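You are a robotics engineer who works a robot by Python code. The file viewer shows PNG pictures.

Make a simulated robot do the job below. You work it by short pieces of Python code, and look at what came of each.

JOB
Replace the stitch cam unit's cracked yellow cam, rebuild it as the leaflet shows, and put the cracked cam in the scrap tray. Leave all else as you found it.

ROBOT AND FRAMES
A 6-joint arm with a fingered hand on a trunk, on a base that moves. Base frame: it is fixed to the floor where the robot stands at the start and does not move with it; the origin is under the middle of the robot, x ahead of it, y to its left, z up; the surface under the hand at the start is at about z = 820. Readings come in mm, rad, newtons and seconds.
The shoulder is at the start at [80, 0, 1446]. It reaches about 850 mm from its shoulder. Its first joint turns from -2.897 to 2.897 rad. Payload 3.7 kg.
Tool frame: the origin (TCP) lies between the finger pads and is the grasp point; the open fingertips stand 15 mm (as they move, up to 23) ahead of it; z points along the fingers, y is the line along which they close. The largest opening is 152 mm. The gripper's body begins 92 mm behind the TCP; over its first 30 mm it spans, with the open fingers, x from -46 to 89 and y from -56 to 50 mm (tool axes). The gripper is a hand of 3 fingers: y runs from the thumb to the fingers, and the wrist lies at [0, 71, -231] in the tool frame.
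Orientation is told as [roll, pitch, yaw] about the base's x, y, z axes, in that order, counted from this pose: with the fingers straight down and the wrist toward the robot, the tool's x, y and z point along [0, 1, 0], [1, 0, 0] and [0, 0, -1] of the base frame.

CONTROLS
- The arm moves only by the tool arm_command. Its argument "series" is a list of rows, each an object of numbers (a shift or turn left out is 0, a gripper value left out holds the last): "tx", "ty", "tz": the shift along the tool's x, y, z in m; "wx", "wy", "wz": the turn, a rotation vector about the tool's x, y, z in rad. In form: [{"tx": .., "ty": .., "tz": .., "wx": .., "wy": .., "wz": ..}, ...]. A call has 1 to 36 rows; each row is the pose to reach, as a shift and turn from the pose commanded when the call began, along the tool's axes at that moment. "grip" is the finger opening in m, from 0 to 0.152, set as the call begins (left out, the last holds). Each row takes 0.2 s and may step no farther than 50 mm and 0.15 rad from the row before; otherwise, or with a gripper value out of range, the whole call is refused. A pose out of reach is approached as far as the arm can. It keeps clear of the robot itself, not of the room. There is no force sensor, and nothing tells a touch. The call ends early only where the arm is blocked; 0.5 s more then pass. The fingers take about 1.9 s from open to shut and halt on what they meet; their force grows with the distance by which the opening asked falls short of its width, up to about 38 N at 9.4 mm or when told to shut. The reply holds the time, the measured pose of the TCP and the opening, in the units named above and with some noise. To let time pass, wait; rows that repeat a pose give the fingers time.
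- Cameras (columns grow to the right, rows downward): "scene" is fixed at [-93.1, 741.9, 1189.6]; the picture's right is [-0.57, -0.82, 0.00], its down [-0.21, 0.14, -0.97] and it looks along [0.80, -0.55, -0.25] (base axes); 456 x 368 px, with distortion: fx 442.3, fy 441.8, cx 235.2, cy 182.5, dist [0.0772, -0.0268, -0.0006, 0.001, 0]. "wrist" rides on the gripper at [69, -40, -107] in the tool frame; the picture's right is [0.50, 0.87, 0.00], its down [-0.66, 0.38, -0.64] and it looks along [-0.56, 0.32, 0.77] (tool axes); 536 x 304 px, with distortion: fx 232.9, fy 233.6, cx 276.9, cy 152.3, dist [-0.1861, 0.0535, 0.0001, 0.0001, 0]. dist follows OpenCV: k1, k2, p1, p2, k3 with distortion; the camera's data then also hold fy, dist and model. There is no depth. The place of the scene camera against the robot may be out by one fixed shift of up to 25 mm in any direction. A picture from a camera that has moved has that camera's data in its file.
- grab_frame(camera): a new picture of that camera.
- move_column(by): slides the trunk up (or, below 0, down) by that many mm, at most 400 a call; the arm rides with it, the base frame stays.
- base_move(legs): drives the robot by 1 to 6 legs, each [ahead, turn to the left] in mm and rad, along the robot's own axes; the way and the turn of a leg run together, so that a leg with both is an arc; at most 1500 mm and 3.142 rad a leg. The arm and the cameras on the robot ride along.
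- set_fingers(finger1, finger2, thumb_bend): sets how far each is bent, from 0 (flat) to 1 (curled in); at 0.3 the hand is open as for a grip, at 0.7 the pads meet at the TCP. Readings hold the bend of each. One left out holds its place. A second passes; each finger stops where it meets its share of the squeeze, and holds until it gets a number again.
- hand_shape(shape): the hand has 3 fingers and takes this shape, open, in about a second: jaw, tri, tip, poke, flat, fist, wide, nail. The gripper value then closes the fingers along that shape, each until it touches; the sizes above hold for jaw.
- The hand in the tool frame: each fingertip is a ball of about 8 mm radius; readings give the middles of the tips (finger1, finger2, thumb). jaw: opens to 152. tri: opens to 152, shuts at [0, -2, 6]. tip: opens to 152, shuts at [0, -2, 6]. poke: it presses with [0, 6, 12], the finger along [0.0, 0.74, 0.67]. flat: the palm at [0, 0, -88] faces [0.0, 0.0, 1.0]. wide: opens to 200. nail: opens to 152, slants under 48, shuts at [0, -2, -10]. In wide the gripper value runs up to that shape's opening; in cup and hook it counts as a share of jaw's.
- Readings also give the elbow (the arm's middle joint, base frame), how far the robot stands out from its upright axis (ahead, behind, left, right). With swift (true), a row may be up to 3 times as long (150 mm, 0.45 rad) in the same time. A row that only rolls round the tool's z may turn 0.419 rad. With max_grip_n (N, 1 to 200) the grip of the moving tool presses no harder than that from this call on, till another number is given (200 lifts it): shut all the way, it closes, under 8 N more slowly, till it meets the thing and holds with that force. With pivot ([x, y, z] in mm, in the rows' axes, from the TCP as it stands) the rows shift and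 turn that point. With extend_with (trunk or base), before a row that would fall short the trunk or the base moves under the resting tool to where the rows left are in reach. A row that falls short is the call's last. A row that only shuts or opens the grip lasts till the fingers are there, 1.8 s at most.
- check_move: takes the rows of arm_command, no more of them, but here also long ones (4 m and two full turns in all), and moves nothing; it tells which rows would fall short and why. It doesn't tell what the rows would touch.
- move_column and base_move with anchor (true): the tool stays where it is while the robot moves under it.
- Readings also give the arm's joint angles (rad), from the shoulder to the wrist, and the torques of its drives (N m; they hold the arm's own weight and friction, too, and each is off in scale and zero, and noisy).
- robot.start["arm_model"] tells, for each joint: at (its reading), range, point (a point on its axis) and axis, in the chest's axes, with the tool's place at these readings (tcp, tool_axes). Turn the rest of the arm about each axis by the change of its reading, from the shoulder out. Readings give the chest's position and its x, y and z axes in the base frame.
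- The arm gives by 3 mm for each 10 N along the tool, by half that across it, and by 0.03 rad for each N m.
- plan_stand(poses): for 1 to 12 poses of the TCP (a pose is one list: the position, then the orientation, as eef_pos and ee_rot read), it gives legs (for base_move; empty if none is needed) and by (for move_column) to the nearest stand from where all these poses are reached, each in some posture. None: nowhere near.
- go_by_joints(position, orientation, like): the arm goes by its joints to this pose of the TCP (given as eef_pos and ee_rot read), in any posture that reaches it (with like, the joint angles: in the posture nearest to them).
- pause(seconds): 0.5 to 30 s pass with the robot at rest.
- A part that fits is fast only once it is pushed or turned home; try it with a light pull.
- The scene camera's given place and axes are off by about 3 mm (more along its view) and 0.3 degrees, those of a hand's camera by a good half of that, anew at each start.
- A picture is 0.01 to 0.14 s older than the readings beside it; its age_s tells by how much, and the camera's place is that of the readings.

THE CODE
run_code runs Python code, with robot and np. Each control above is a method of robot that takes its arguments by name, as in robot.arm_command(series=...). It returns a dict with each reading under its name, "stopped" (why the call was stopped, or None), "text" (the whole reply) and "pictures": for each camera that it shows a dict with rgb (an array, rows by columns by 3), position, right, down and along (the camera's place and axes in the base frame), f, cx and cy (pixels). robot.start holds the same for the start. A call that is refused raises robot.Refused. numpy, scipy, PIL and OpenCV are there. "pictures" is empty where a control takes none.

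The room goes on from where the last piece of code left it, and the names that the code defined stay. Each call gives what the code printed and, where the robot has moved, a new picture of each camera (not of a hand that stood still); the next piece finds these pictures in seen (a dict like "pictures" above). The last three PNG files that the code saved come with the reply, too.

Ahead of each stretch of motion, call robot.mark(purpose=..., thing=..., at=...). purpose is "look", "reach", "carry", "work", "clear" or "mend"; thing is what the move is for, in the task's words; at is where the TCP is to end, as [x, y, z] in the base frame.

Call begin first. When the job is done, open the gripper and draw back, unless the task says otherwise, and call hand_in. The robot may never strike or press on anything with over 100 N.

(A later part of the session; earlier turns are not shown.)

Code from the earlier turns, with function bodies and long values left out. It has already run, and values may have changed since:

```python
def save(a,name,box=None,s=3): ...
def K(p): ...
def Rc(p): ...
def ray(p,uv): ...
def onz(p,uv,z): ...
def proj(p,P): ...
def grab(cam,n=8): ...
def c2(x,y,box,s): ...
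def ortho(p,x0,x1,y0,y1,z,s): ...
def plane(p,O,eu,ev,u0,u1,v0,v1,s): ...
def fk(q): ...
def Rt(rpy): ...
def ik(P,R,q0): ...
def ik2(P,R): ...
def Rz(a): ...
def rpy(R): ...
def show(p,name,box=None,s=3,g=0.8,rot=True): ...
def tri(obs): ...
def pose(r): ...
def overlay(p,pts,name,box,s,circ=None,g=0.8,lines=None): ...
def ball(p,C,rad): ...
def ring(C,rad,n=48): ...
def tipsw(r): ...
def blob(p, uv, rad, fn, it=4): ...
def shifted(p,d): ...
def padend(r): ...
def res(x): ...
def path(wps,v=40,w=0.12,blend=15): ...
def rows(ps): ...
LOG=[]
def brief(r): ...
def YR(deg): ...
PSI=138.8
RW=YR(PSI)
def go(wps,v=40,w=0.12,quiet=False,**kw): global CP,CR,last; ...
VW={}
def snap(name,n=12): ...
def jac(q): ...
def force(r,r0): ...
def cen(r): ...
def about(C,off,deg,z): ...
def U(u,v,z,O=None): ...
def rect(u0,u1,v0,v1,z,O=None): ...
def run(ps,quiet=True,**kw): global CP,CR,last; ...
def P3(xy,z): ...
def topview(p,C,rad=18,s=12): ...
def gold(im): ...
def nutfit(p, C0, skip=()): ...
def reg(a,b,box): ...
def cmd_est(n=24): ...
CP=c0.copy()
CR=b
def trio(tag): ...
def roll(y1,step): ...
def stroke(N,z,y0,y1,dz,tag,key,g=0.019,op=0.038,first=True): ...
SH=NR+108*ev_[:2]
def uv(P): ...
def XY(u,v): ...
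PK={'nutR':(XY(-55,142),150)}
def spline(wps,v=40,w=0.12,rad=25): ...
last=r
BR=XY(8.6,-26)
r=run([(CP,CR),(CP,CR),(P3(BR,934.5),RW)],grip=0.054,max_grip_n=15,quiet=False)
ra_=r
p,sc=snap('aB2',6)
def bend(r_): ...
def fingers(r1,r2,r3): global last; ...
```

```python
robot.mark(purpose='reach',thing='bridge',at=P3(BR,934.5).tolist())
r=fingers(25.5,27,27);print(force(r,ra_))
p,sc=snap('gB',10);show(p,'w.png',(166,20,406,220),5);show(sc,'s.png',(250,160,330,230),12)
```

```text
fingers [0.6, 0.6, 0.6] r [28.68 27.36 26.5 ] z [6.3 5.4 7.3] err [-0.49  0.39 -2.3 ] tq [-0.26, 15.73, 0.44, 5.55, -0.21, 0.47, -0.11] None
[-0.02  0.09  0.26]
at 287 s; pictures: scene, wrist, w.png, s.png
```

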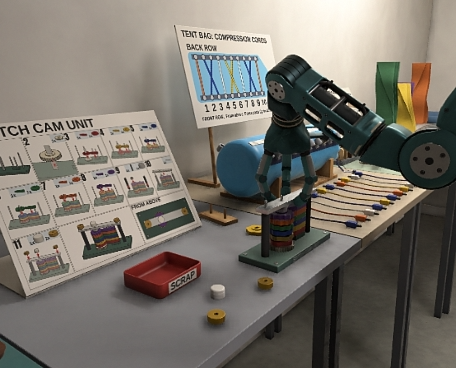

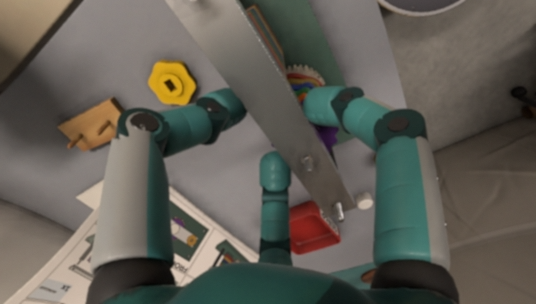

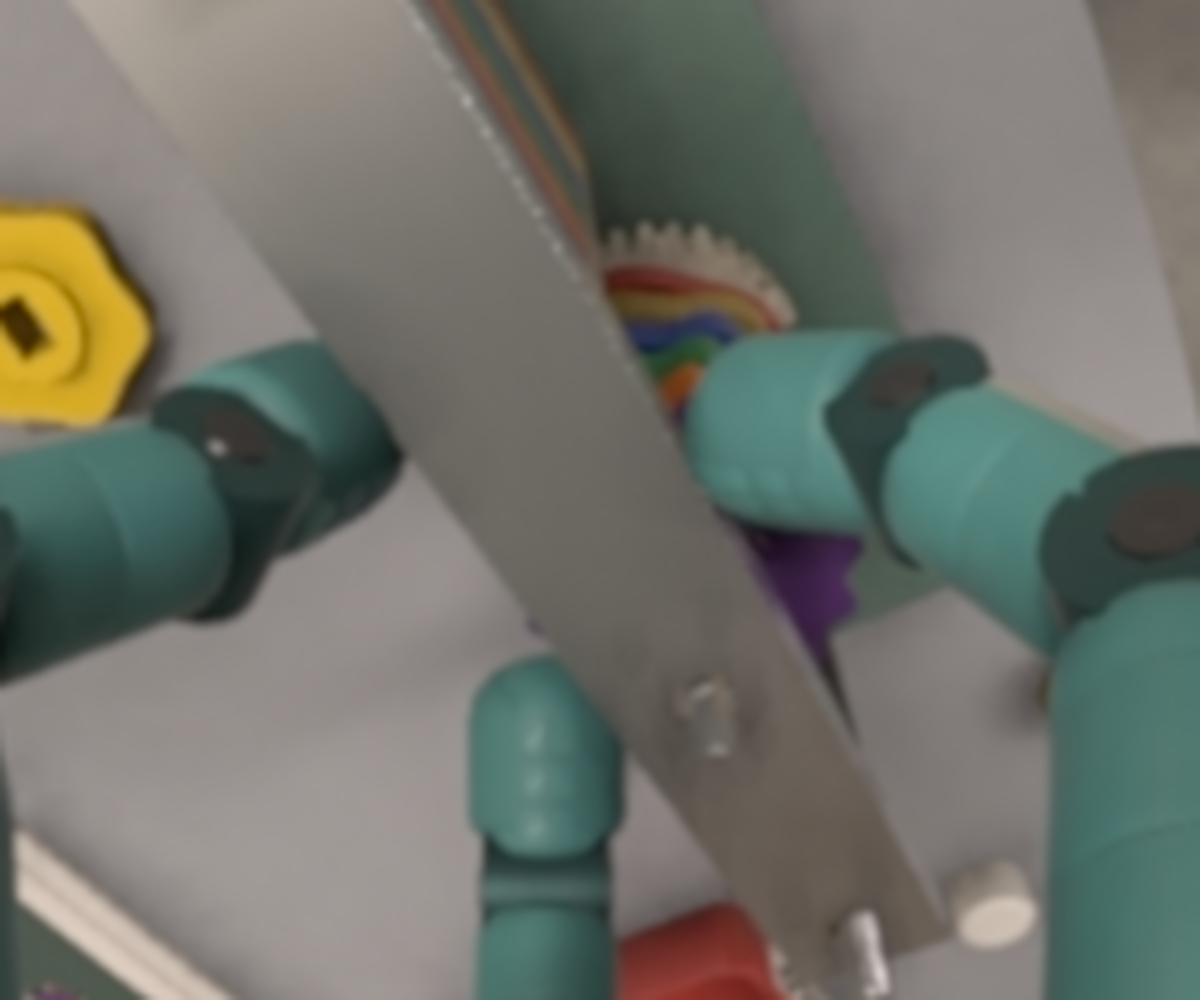

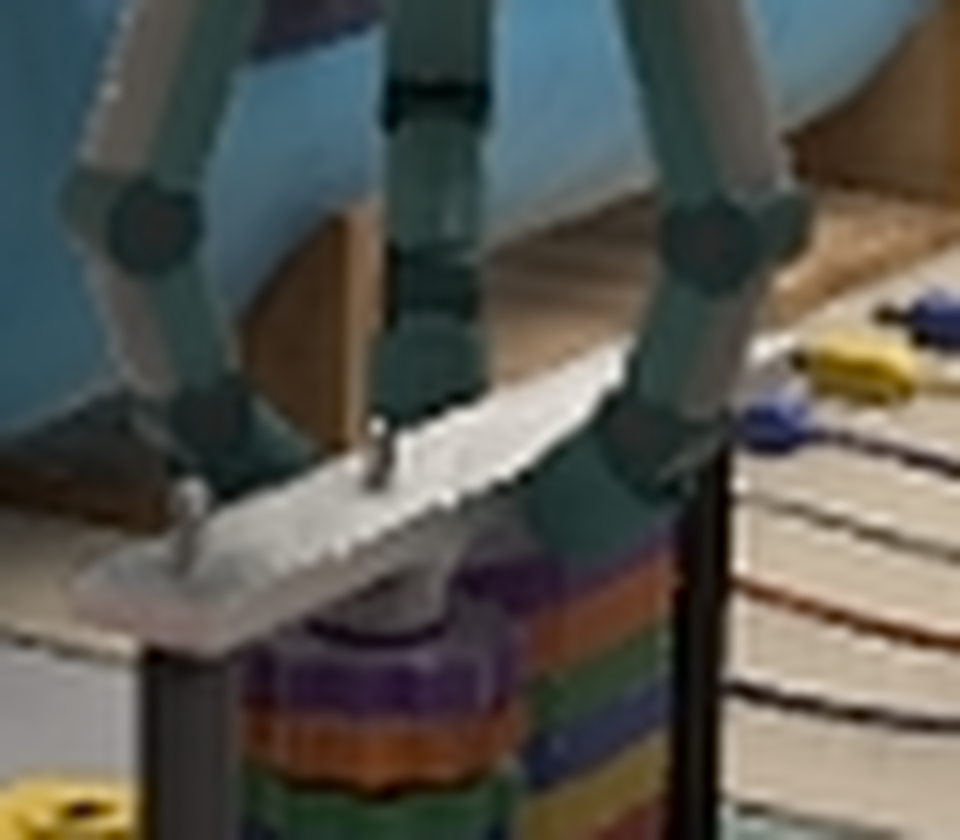

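```python
rg=last
robot.mark(purpose='carry',thing='bridge',at=P3(XY(-46.4,208),850).tolist())
r=go([(P3(BR,941.5),RW)],v=2.5);print(force(r,rg))
p,sc=snap('pB',10);show(p,'w.png',(166,20,406,220),5);show(sc,'s.png',(250,160,330,230),12)
```

```text
t 288.5 stop None eef [578.3, 172.9, 941.1] err [-1.19  1.29 -0.4 ] rot [-0.004, -0.001, 2.418] w 32.4 
  tips [[22.8, 14.0, 4.6], [-23.8, 13.5, 5.4], [-0.5, -27.4, 7.1]] 
  tq [-0.46, 15.83, 0.61, 5.42, -0.26, 0.24, -0.12] q [-0.168, 0.391, 0.0, 1.78, -0.66, -1.808, -2.231]
[-0.81 -0.03  0.52]
at 288 s; pictures: scene, wrist, w.png, s.png
```

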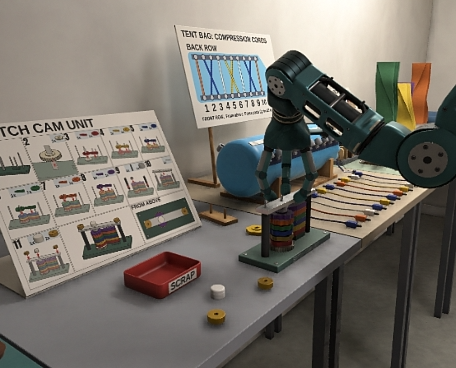

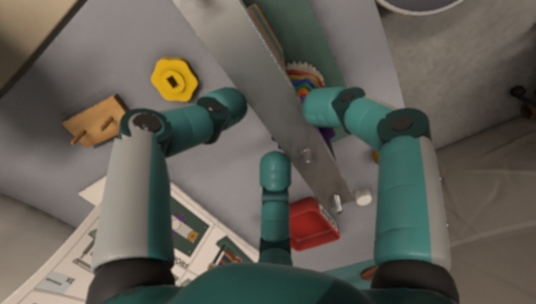

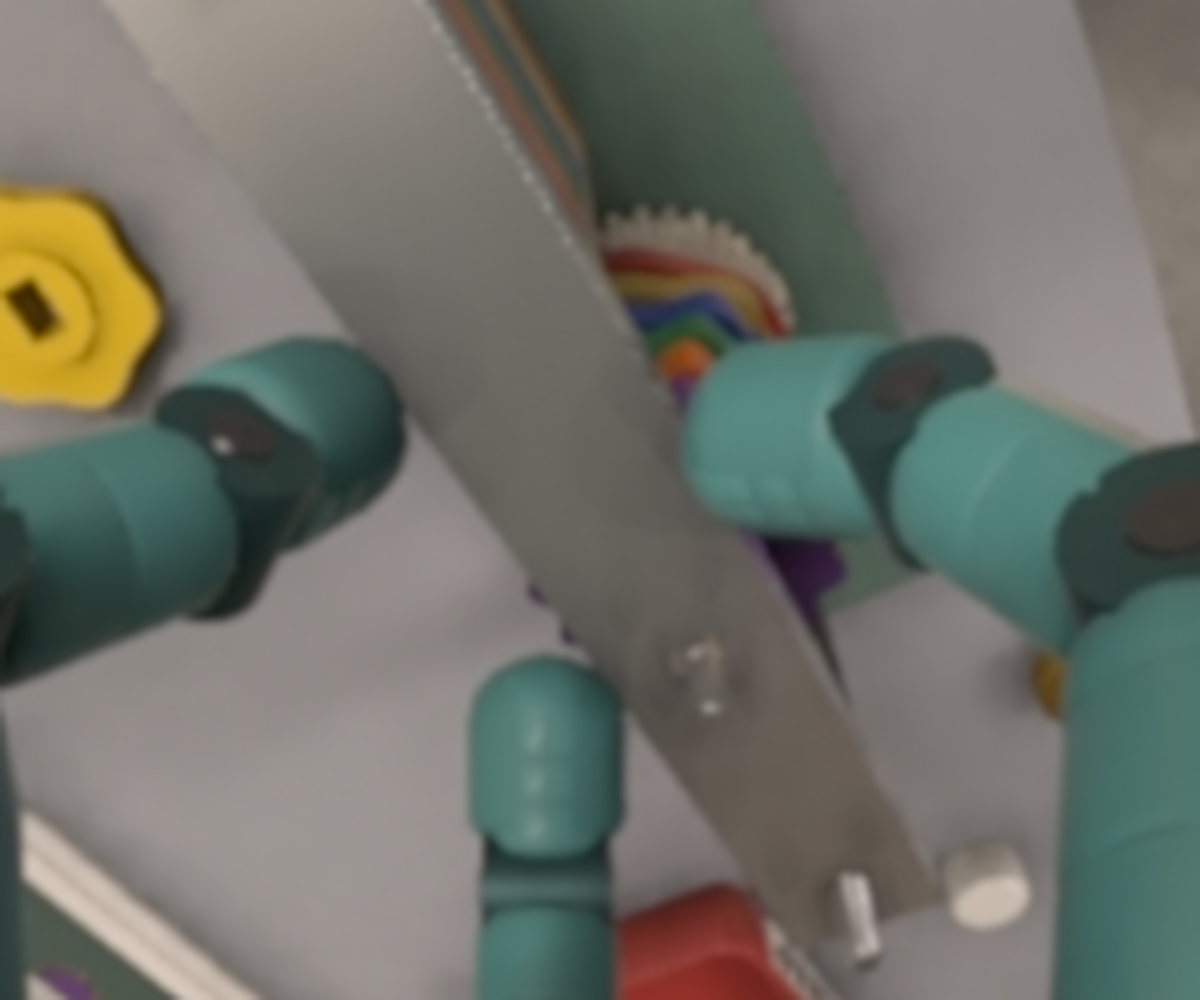

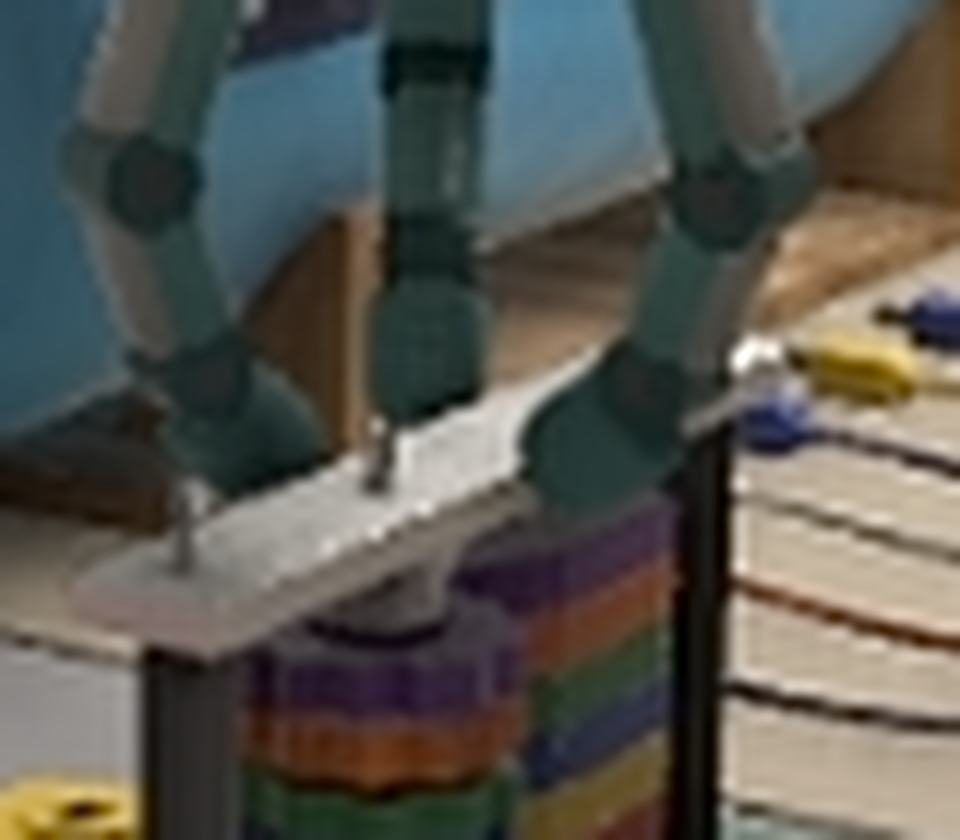

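```python
robot.mark(purpose='mend',thing='bridge',at=P3(BR,935).tolist())
r=run([(CP,CR),(P3(BR,938),RW),(P3(BR,935),RW)],grip=0.050,max_grip_n=20,quiet=False);ra_=r
r=fingers(21,22.5,22.5);print(force(r,ra_))
p,sc=snap('gB',10);show(p,'w.png',(166,20,406,220),5);show(sc,'s.png',(250,160,330,230),12)
```

```text
t 289.8 stop None eef [578.4, 171.8, 932.9] err [-1.09  0.19 -2.1 ] rot [-0.002, -0.002, 2.418] w 50.1 
  tips [[29.0, 16.8, 6.7], [-29.3, 17.1, 5.8], [-0.2, -33.7, 4.9]] 
  tq [-0.25, 14.87, -0.03, 5.41, -0.21, 0.5, -0.05] q [-0.168, 0.384, 0.0, 1.765, -0.656, -1.791, -2.217]
fingers [0.6, 0.62, 0.62] r [26.51 23.14 22.4 ] z [7.9 6.  5.9] err [-1.59 -1.11  0.  ] tq [-0.48, 15.49, 0.13, 5.18, -0.15, 0.4, 0.01] None
[-0.27  0.56  0.44]
at 291 s; pictures: scene, wrist, w.png, s.png
```

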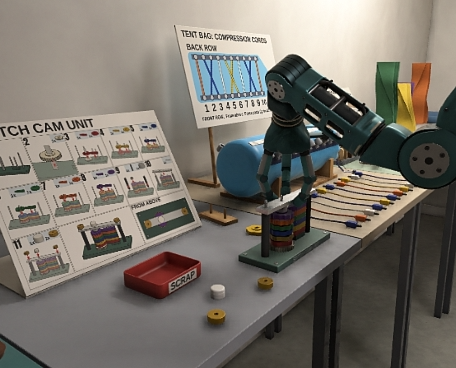

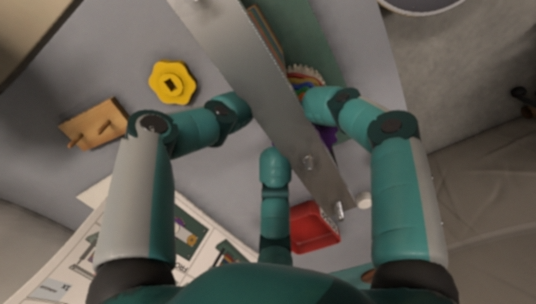

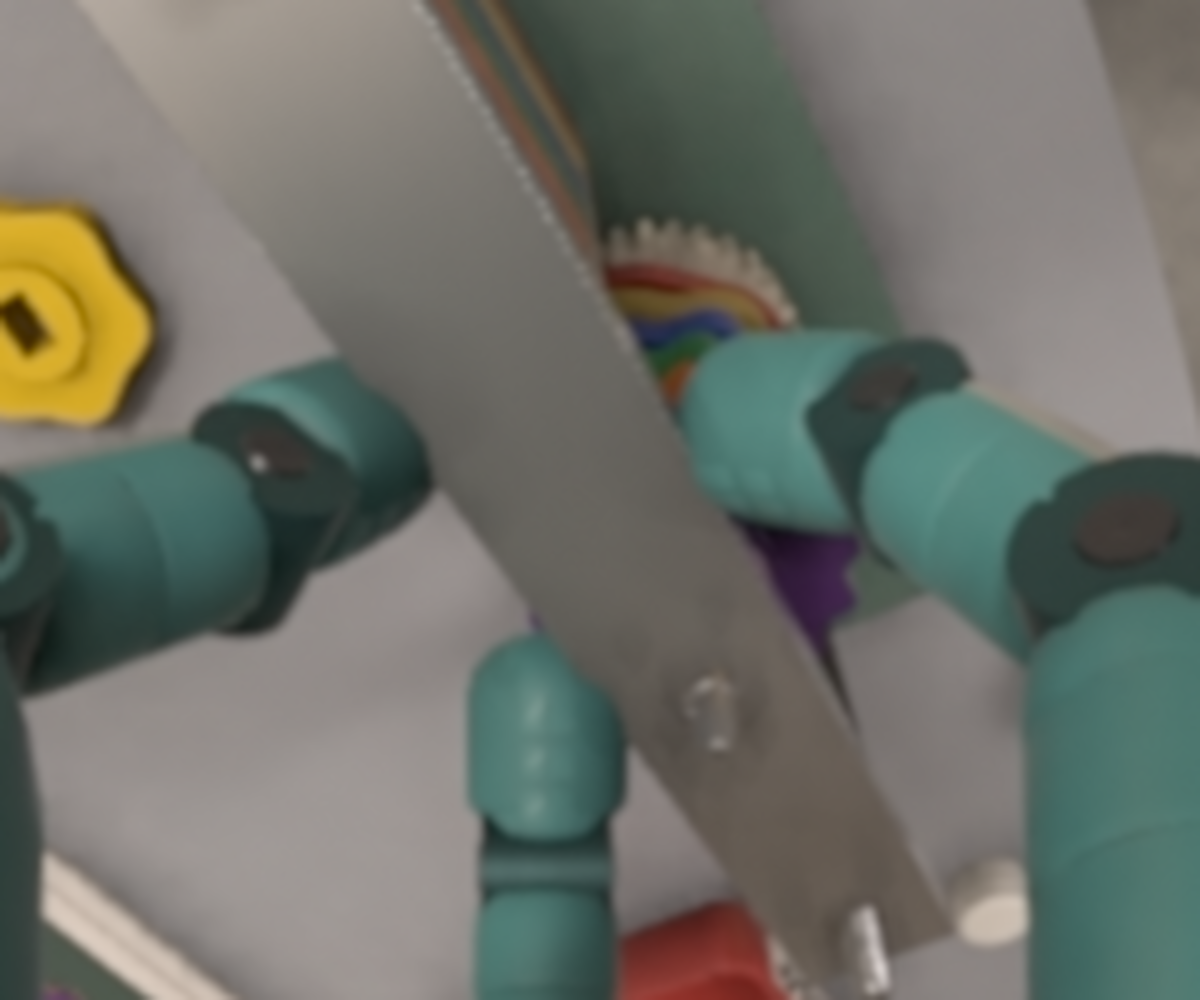

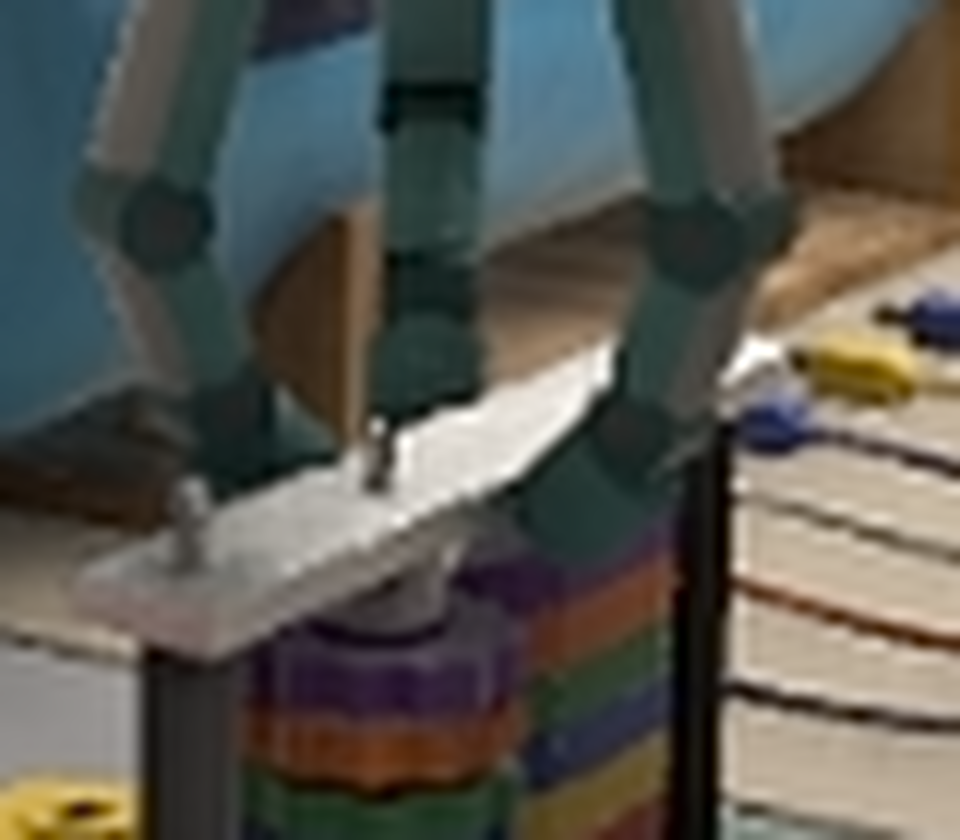

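```python
rg=last
robot.mark(purpose='carry',thing='bridge',at=P3(XY(-46.4,208),850).tolist())
r=go([(P3(BR,941),RW)],v=2.5);print(force(r,rg))
p,sc=snap('pB',10);show(p,'w.png',(166,20,406,220),5);show(sc,'s.png',(250,160,330,230),12)
```

```text
t 291.9 stop None eef [577.4, 172.1, 940.0] err [-2.09  0.49 -1.  ] rot [-0.004, -0.001, 2.418] w 27.8 
  tips [[23.1, 13.0, 7.9], [-20.5, 10.1, 5.8], [0.1, -22.4, 5.9]] 
  tq [-0.56, 16.5, 0.95, 5.8, -0.29, 0.33, -0.07] q [-0.168, 0.389, 0.0, 1.778, -0.66, -1.805, -2.229]
[-0.93 -0.18  3.06]
at 292 s; pictures: scene, wrist, w.png, s.png
```

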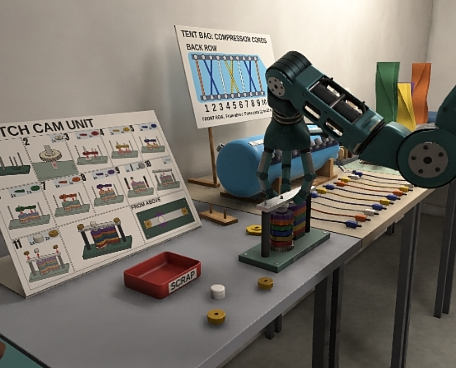

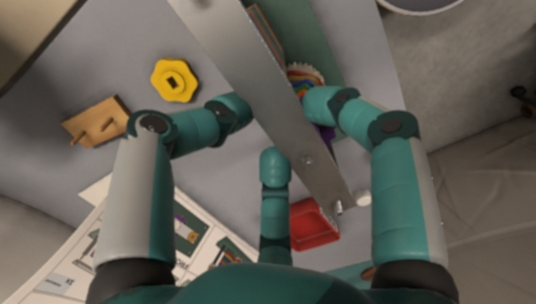

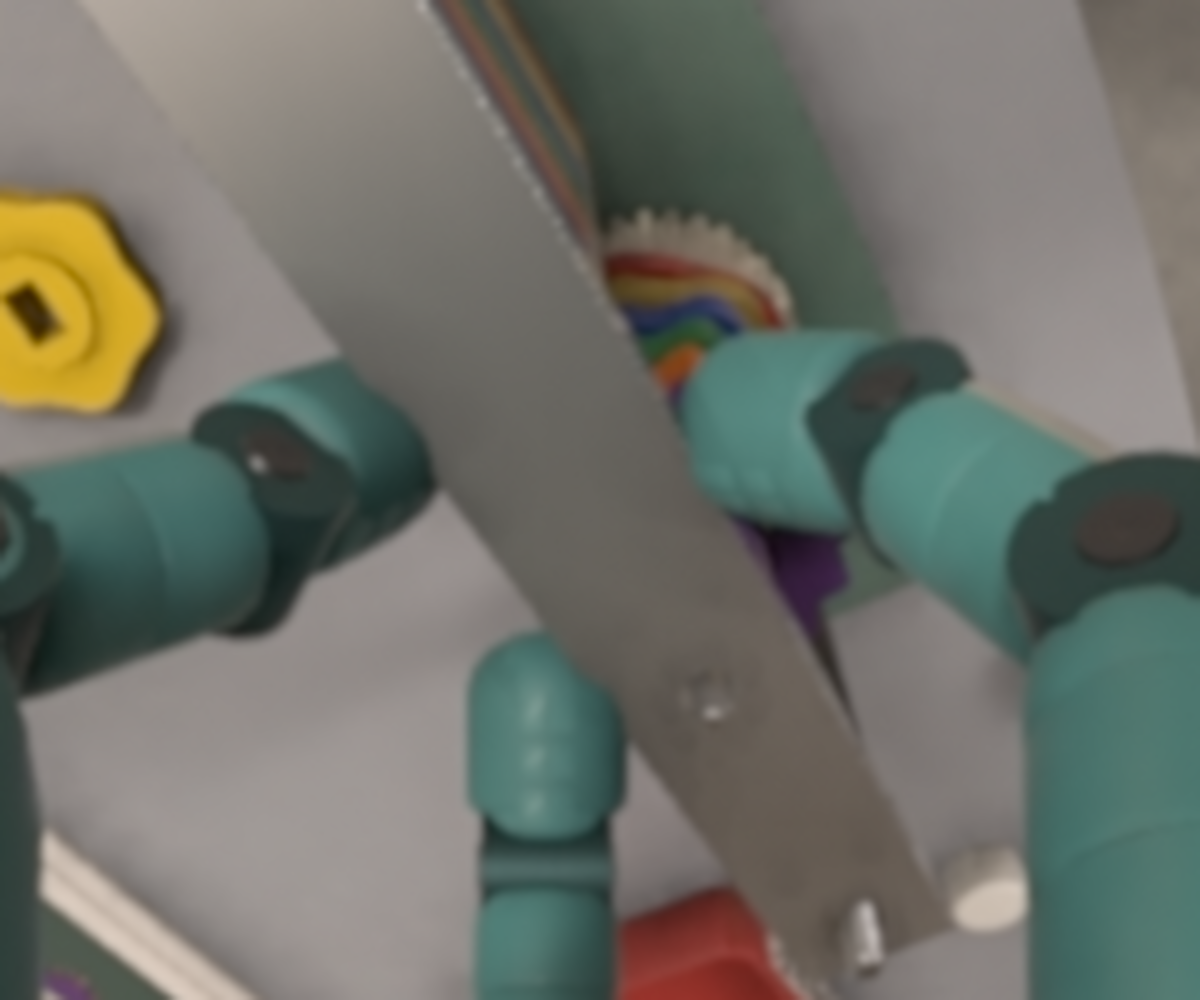

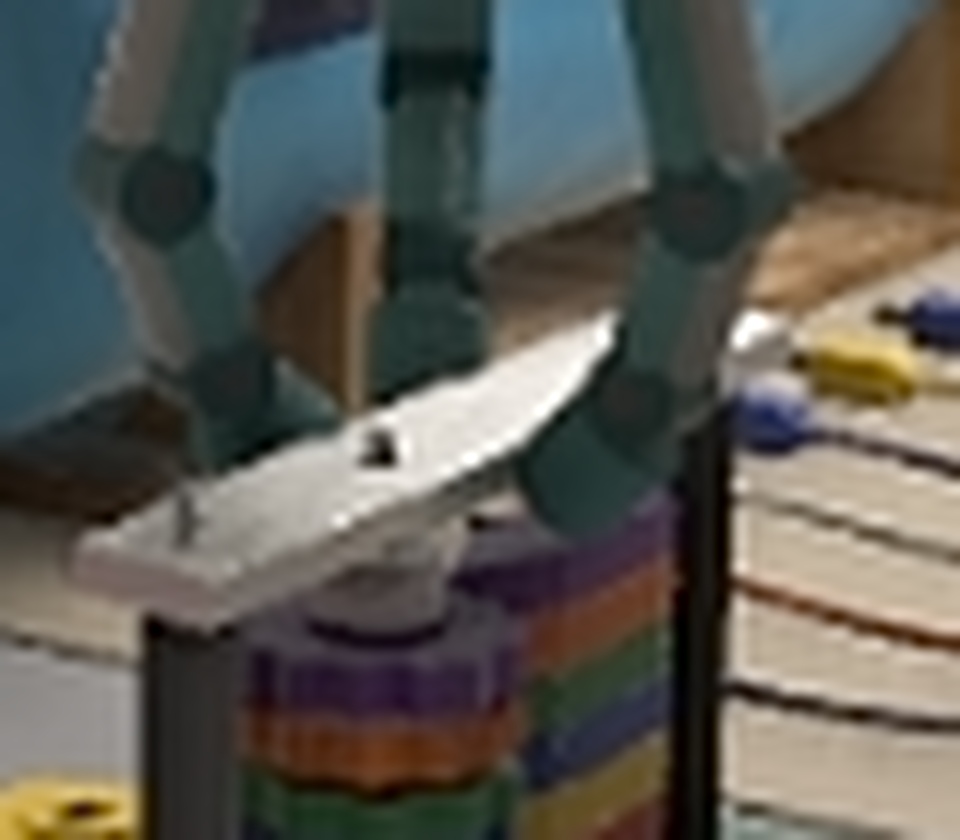

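```python
r=go([(P3(BR,960),RW)],v=3.5);print(force(r,rg))
p,sc=snap('upB',12);show(p,'w.png',(146,0,406,230),5);show(sc,'s.png',(245,155,335,245),12)
```

```text
t 293.4 stop None eef [578.1, 172.2, 958.8] err [-1.39  0.59 -1.2 ] rot [-0.002, -0.001, 2.418] w 27.8 
  tips [[23.1, 13.0, 7.9], [-20.5, 10.1, 5.8], [0.1, -22.4, 5.9]] 
  tq [-0.33, 16.76, 0.46, 5.76, -0.31, 0.4, -0.06] q [-0.168, 0.419, 0.0, 1.813, -0.67, -1.855, -2.271]
[-0.61 -0.29  3.13]
at 293 s; pictures: scene, wrist, w.png, s.png
```

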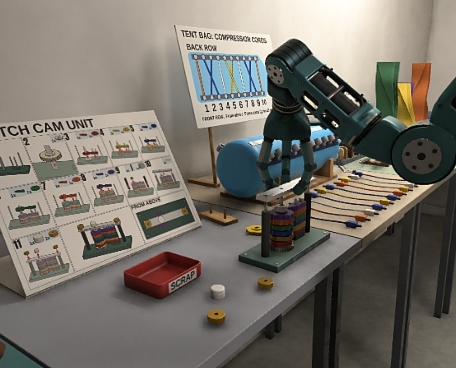

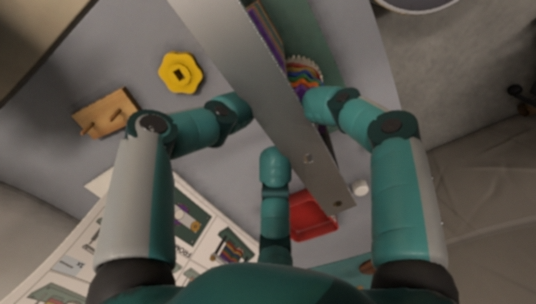

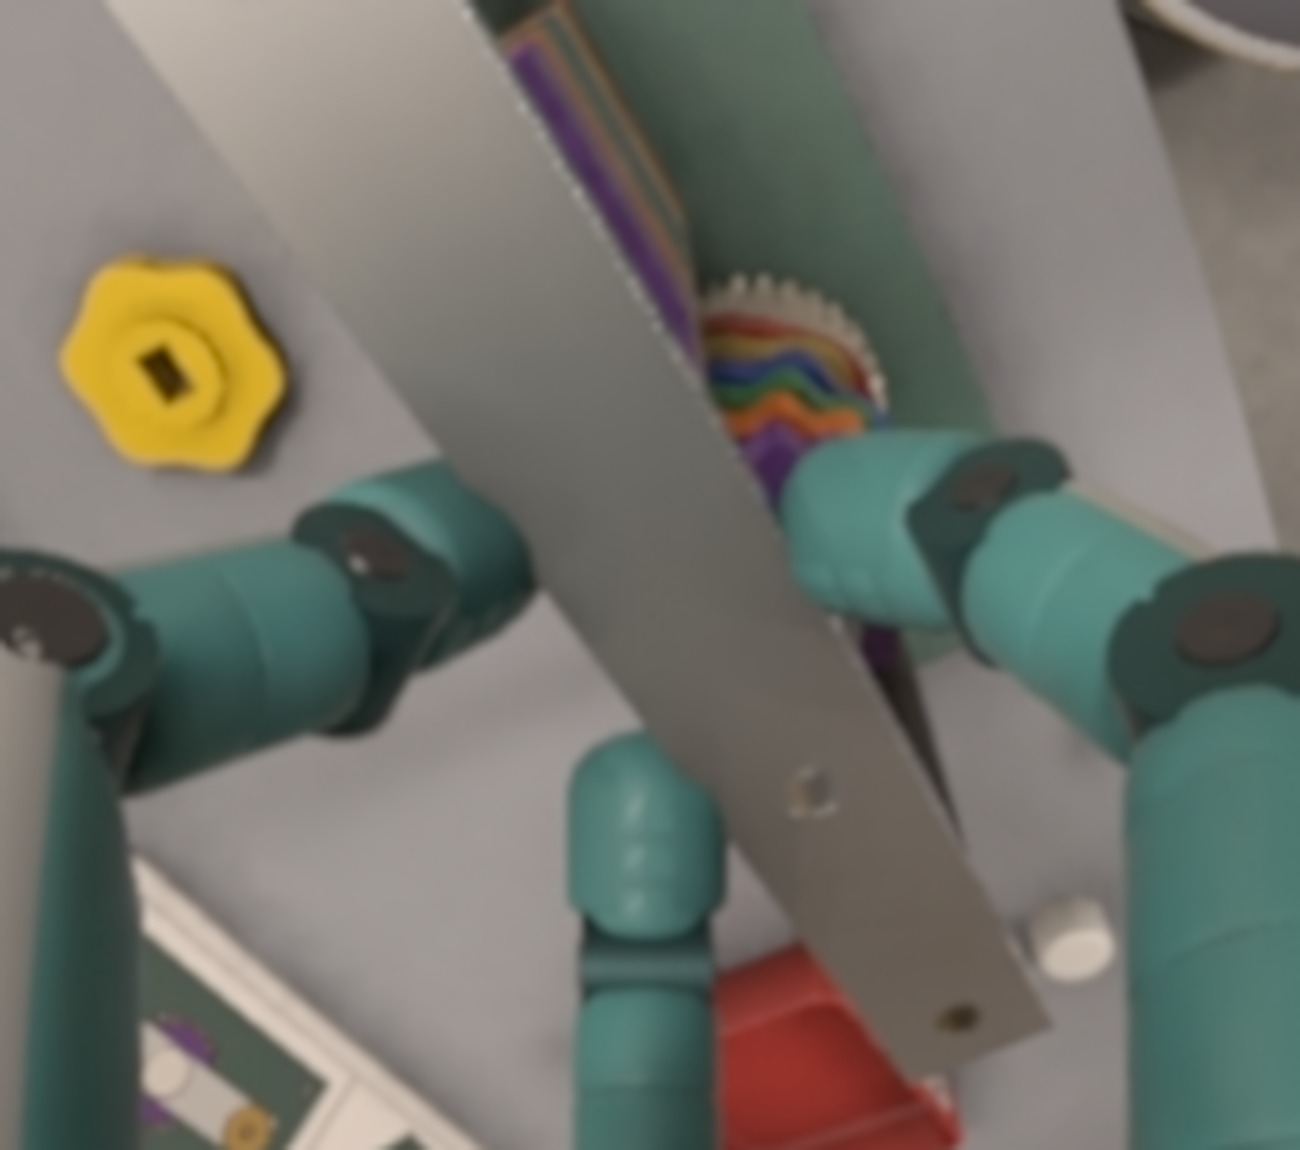

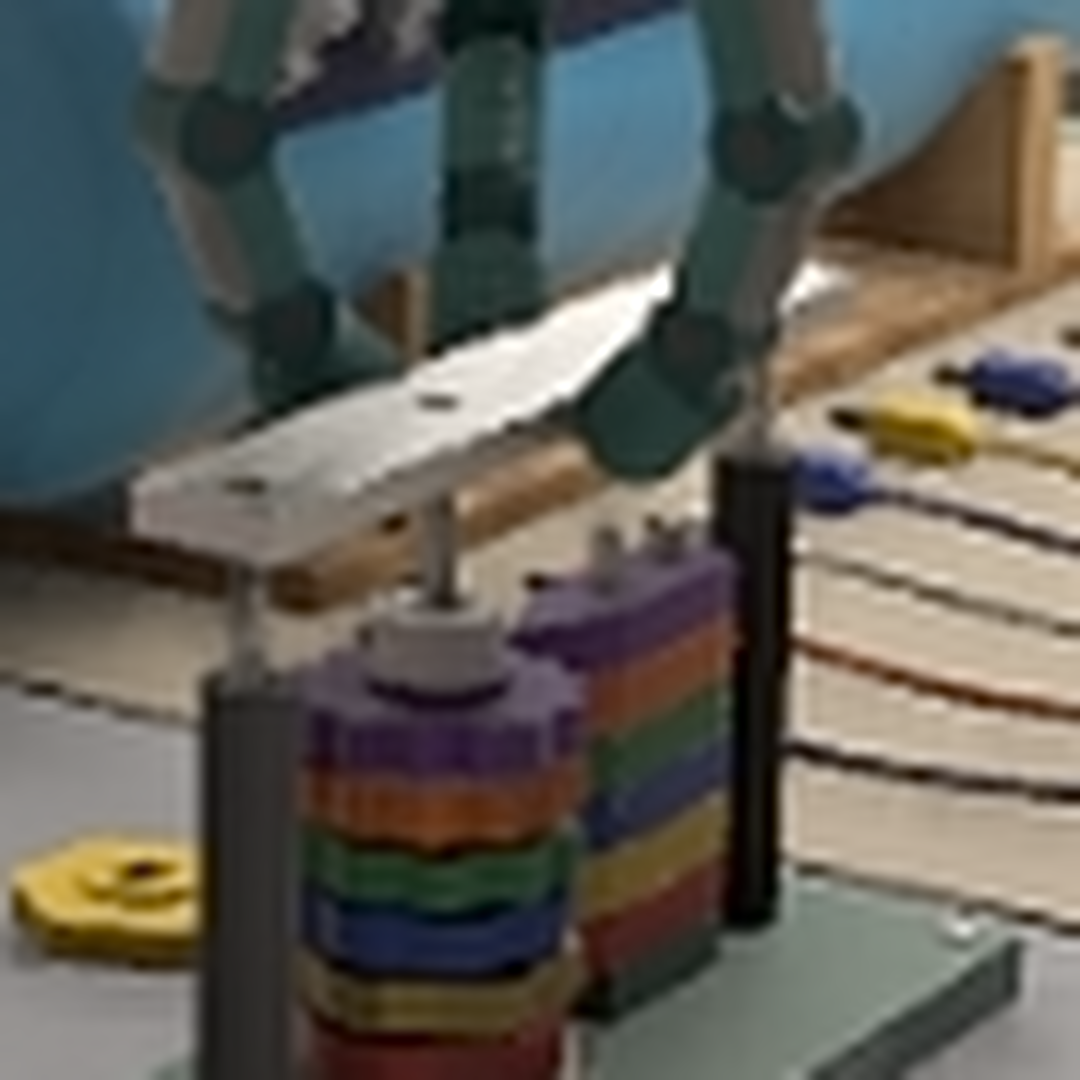

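```python
PB=XY(-46.4,208);PK['bridge']=(PB,PSI)
r=run(spline([(P3(BR,978),RW,12),(P3(XY(-44,195),972),RW,32),(P3(PB,900),RW,32),(P3(PB,858),RW,25),(P3(PB,850),RW,5)]),quiet=False)
p,sc=snap('pkB0',10);show(p,'w.png',(146,0,406,230),4);show(sc,'s.png',(180,240,320,345),8)
```

```text
Traceback (most recent call last):
  File "code60", line 3, in <module>
    r=run(spline([(P3(BR,978),RW,12),(P3(XY(-44,195),972),RW,32),(P3(PB,900),RW,32),(P3(PB,858),RW,25),(P3(PB,850),RW,5)]),quiet=False)
  File "code21", line 9, in run
    if c.get('would fall short'): raise Exception(c['text'])
                                  ^^^^^^^^^^^^^^^^^^^^^^^^^^
Exception: would fall short: row 5, 6, 7, 8, 9, 10 (row 5: joint 5 at its end (1 is at the shoulder); short by 11.0 mm and 0.0 rad; another posture of the arm reaches the last pose; with extend_with the robot looks for a place from which the rows are in reach)
fingertips at the last pose, as now bent (base frame): [[427.0, 367.0, 841.0], [457.0, 398.0, 843.0], [469.0, 360.0, 843.0]]
at 293 s; pictures: scene, wrist
```

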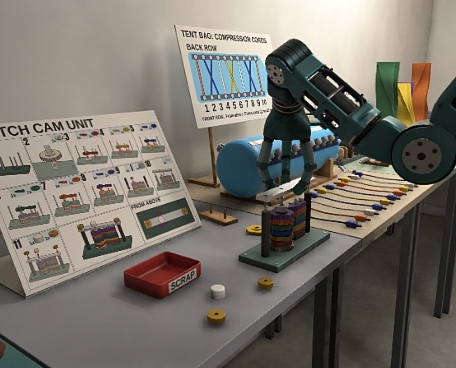

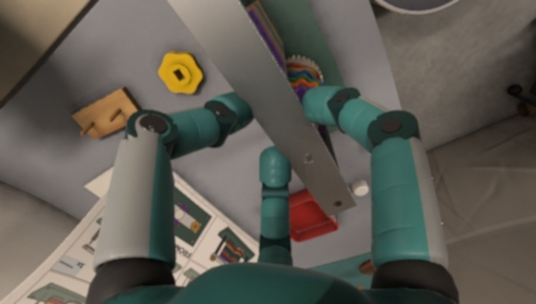

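```python
for yw in(148,153,158):
    ps=spline([(P3(BR,970),RW,10),(P3(XY(-25,125),970),YR(yw),32),(P3(XY(-46.4,200),925),YR(yw-4),32),(P3(PB,868),RW,25),(P3(PB,850),RW,6)],w=0.1)
    c=robot.check_move(series=rows(ps)).get('would fall short');print(yw,len(ps),c)
    if not c: break
for P,R in ps: print(uv(P),round(P[2]),np.degrees(rpy(R)[2]).round())
```

```text
148 13 None
[  7.27 -20.02] 970 139.0
[ 0.38 10.96] 970 141.0
[-6.52 41.93] 970 143.0
[-13.41  72.91] 970 145.0
[-20.32 103.87] 970 147.0
[-27.67 133.9 ] 963 148.0
[-35.22 160.82] 949 146.0
[-42.49 186.45] 932 145.0
[-46.13 201.45] 909 143.0
[-46.4  205.82] 884 140.0
[-46.4  207.93] 864 139.0
[-46.4 208. ] 856 139.0
[-46.4 208. ] 850 139.0
at 293 s; pictures: scene, wrist
```

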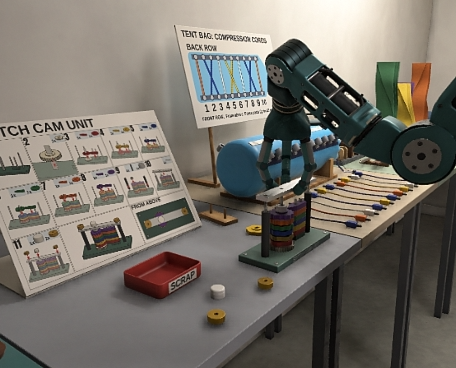

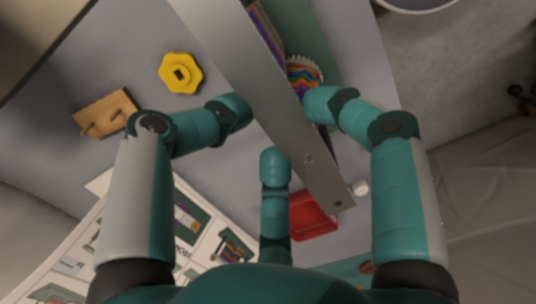

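```python
r=run([(P3(BR,966),RW)]+ps,quiet=False)
p,sc=snap('pkB0',10);show(p,'w.png',(146,0,406,230),4);show(sc,'s.png',(180,240,320,345),8)
```

```text
t 296.6 stop None eef [451.6, 377.8, 848.3] err [-0.59  2.28 -1.7 ] rot [0.004, 0.001, 2.423] w 27.7 
  tips [[23.1, 13.0, 7.9], [-20.5, 10.1, 5.8], [0.4, -22.2, 6.3]] 
  tq [-0.06, 17.18, 0.54, 5.86, -0.27, 0.03, -0.12] q [-0.737, 0.473, 0.0, 1.281, -0.714, -1.833, -1.55]
at 297 s; pictures: scene, wrist, w.png, s.png
```

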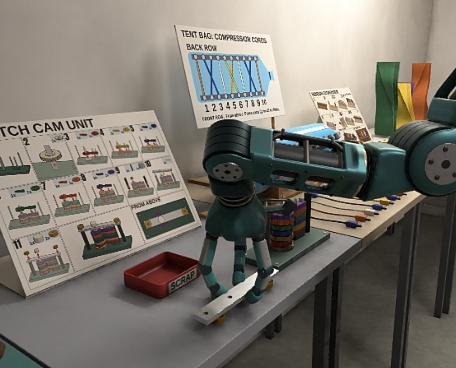

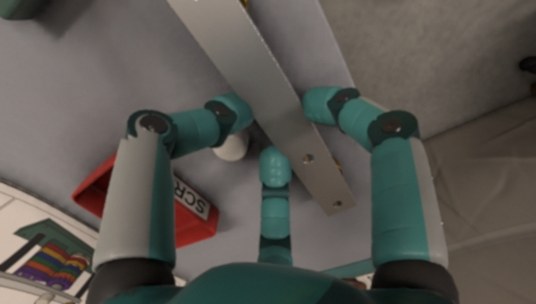

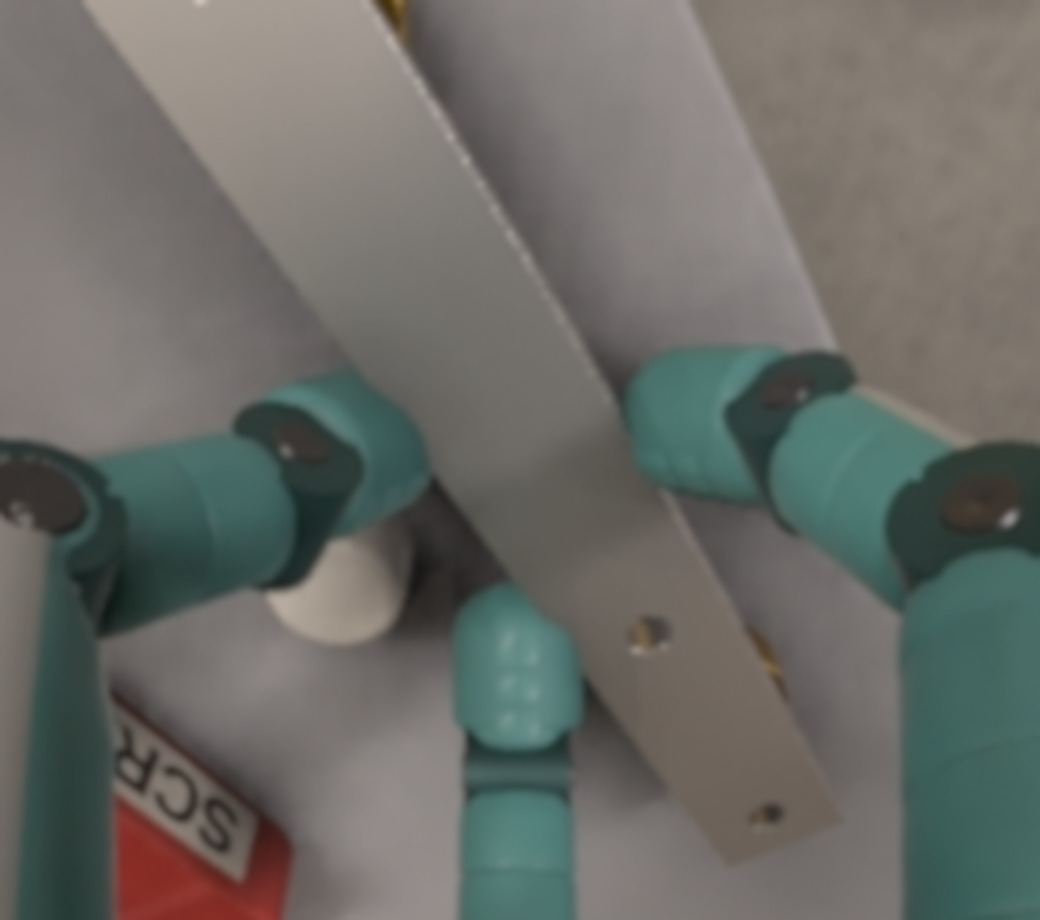

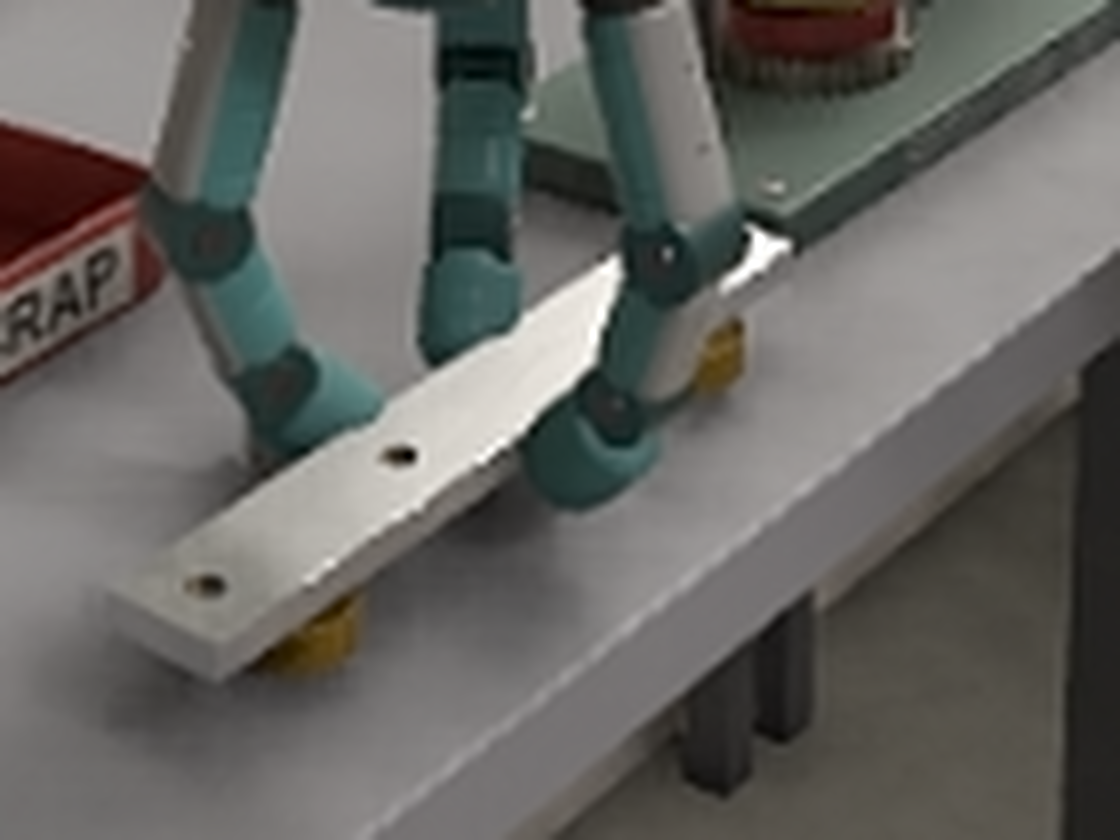

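```python
r0=last;PB=XY(-47.4,208);PK['bridge']=(PB,PSI)
r=go([(P3(PB,844),RW)],v=3);print(force(r,r0))
p,sc=snap('pkB1',6);show(sc,'s0.png',(180,240,320,345),7)
```

```text
t 297.6 stop None eef [452.8, 375.6, 844.6] err [1.56 0.41 0.6 ] rot [0.004, 0.001, 2.423] w 27.6 
  tips [[23.1, 13.0, 7.9], [-20.5, 10.1, 5.8], [0.4, -22.2, 6.3]] 
  tq [-0.88, 16.22, 0.17, 4.72, -0.19, 0.01, -0.02] q [-0.733, 0.464, 0.0, 1.274, -0.71, -1.82, -1.543]
[ 0.29  0.2  -3.05]
at 298 s; pictures: scene, wrist, s0.png
```

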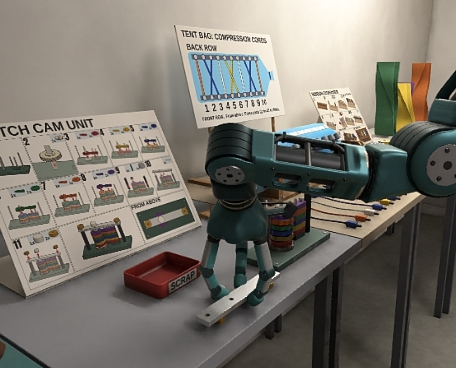

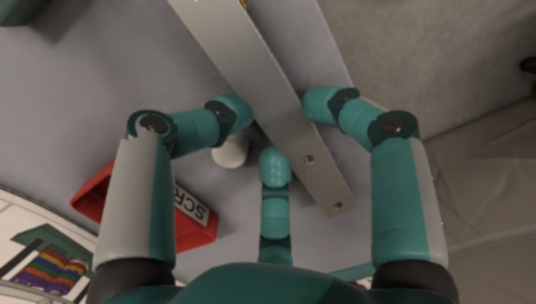

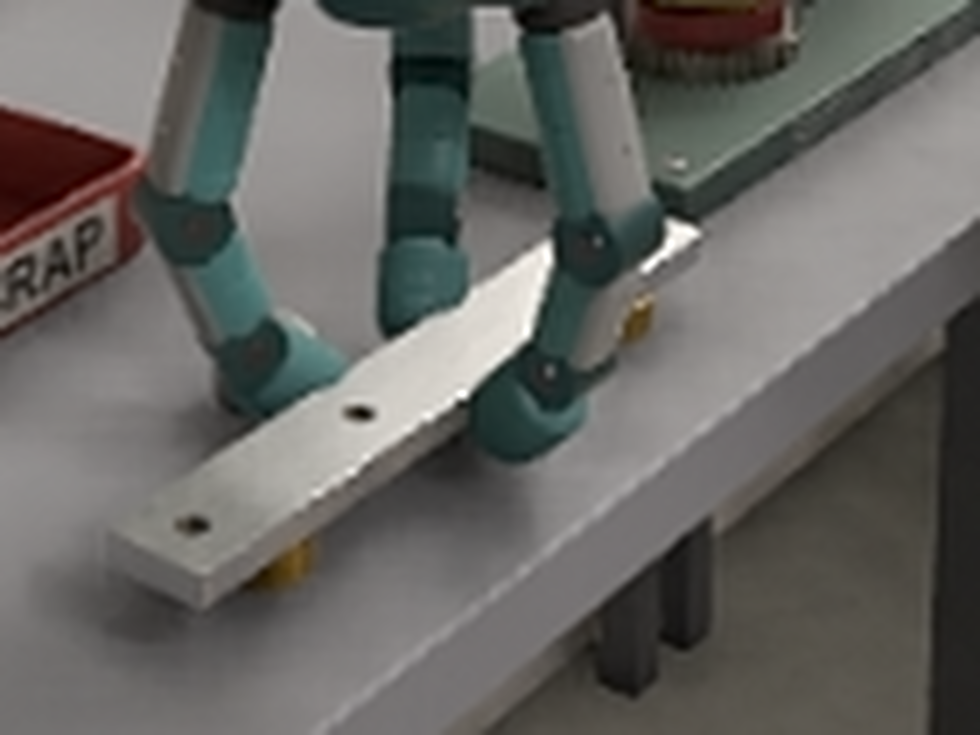

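```python
robot.mark(purpose='clear',thing='bridge',at=P3(PB,900).tolist())
r=run([(CP,CR),(CP,CR)],grip=0.050)
p,sc=snap('pkB2',6);show(p,'w0.png',(146,0,406,230),3)
robot.mark(purpose='reach',thing='grey collar',at=P3(SH,925).tolist())
r=run(spline([(P3(PB,862),RW,10),(P3(XY(-45,195),925),YR(144)),(P3(XY(-25,135),972),YR(149)),(P3(SH,972),YR(142)),(P3(SH,962),RW,15)],w=0.1),quiet=False)
p,sc=snap('hK',12);show(p,'w.png',(176,0,376,200),6);show(sc,'s.png',(180,160,340,345),6)
```

```text
t 301.3 stop None eef [562.4, 192.2, 962.5] err [-0.58 -1.27  0.5 ] rot [-0.001, 0.002, 2.428] w 51.7 
  tips [[29.0, 17.3, 6.9], [-28.5, 17.4, 6.4], [-0.1, -33.2, 5.9]] 
  tq [-0.21, 14.66, 0.16, 4.74, -0.28, 0.49, -0.04] q [-0.236, 0.41, 0.0, 1.841, -0.702, -1.899, -2.244]
at 301 s; pictures: scene, wrist, w0.png, w.png, s.png
```

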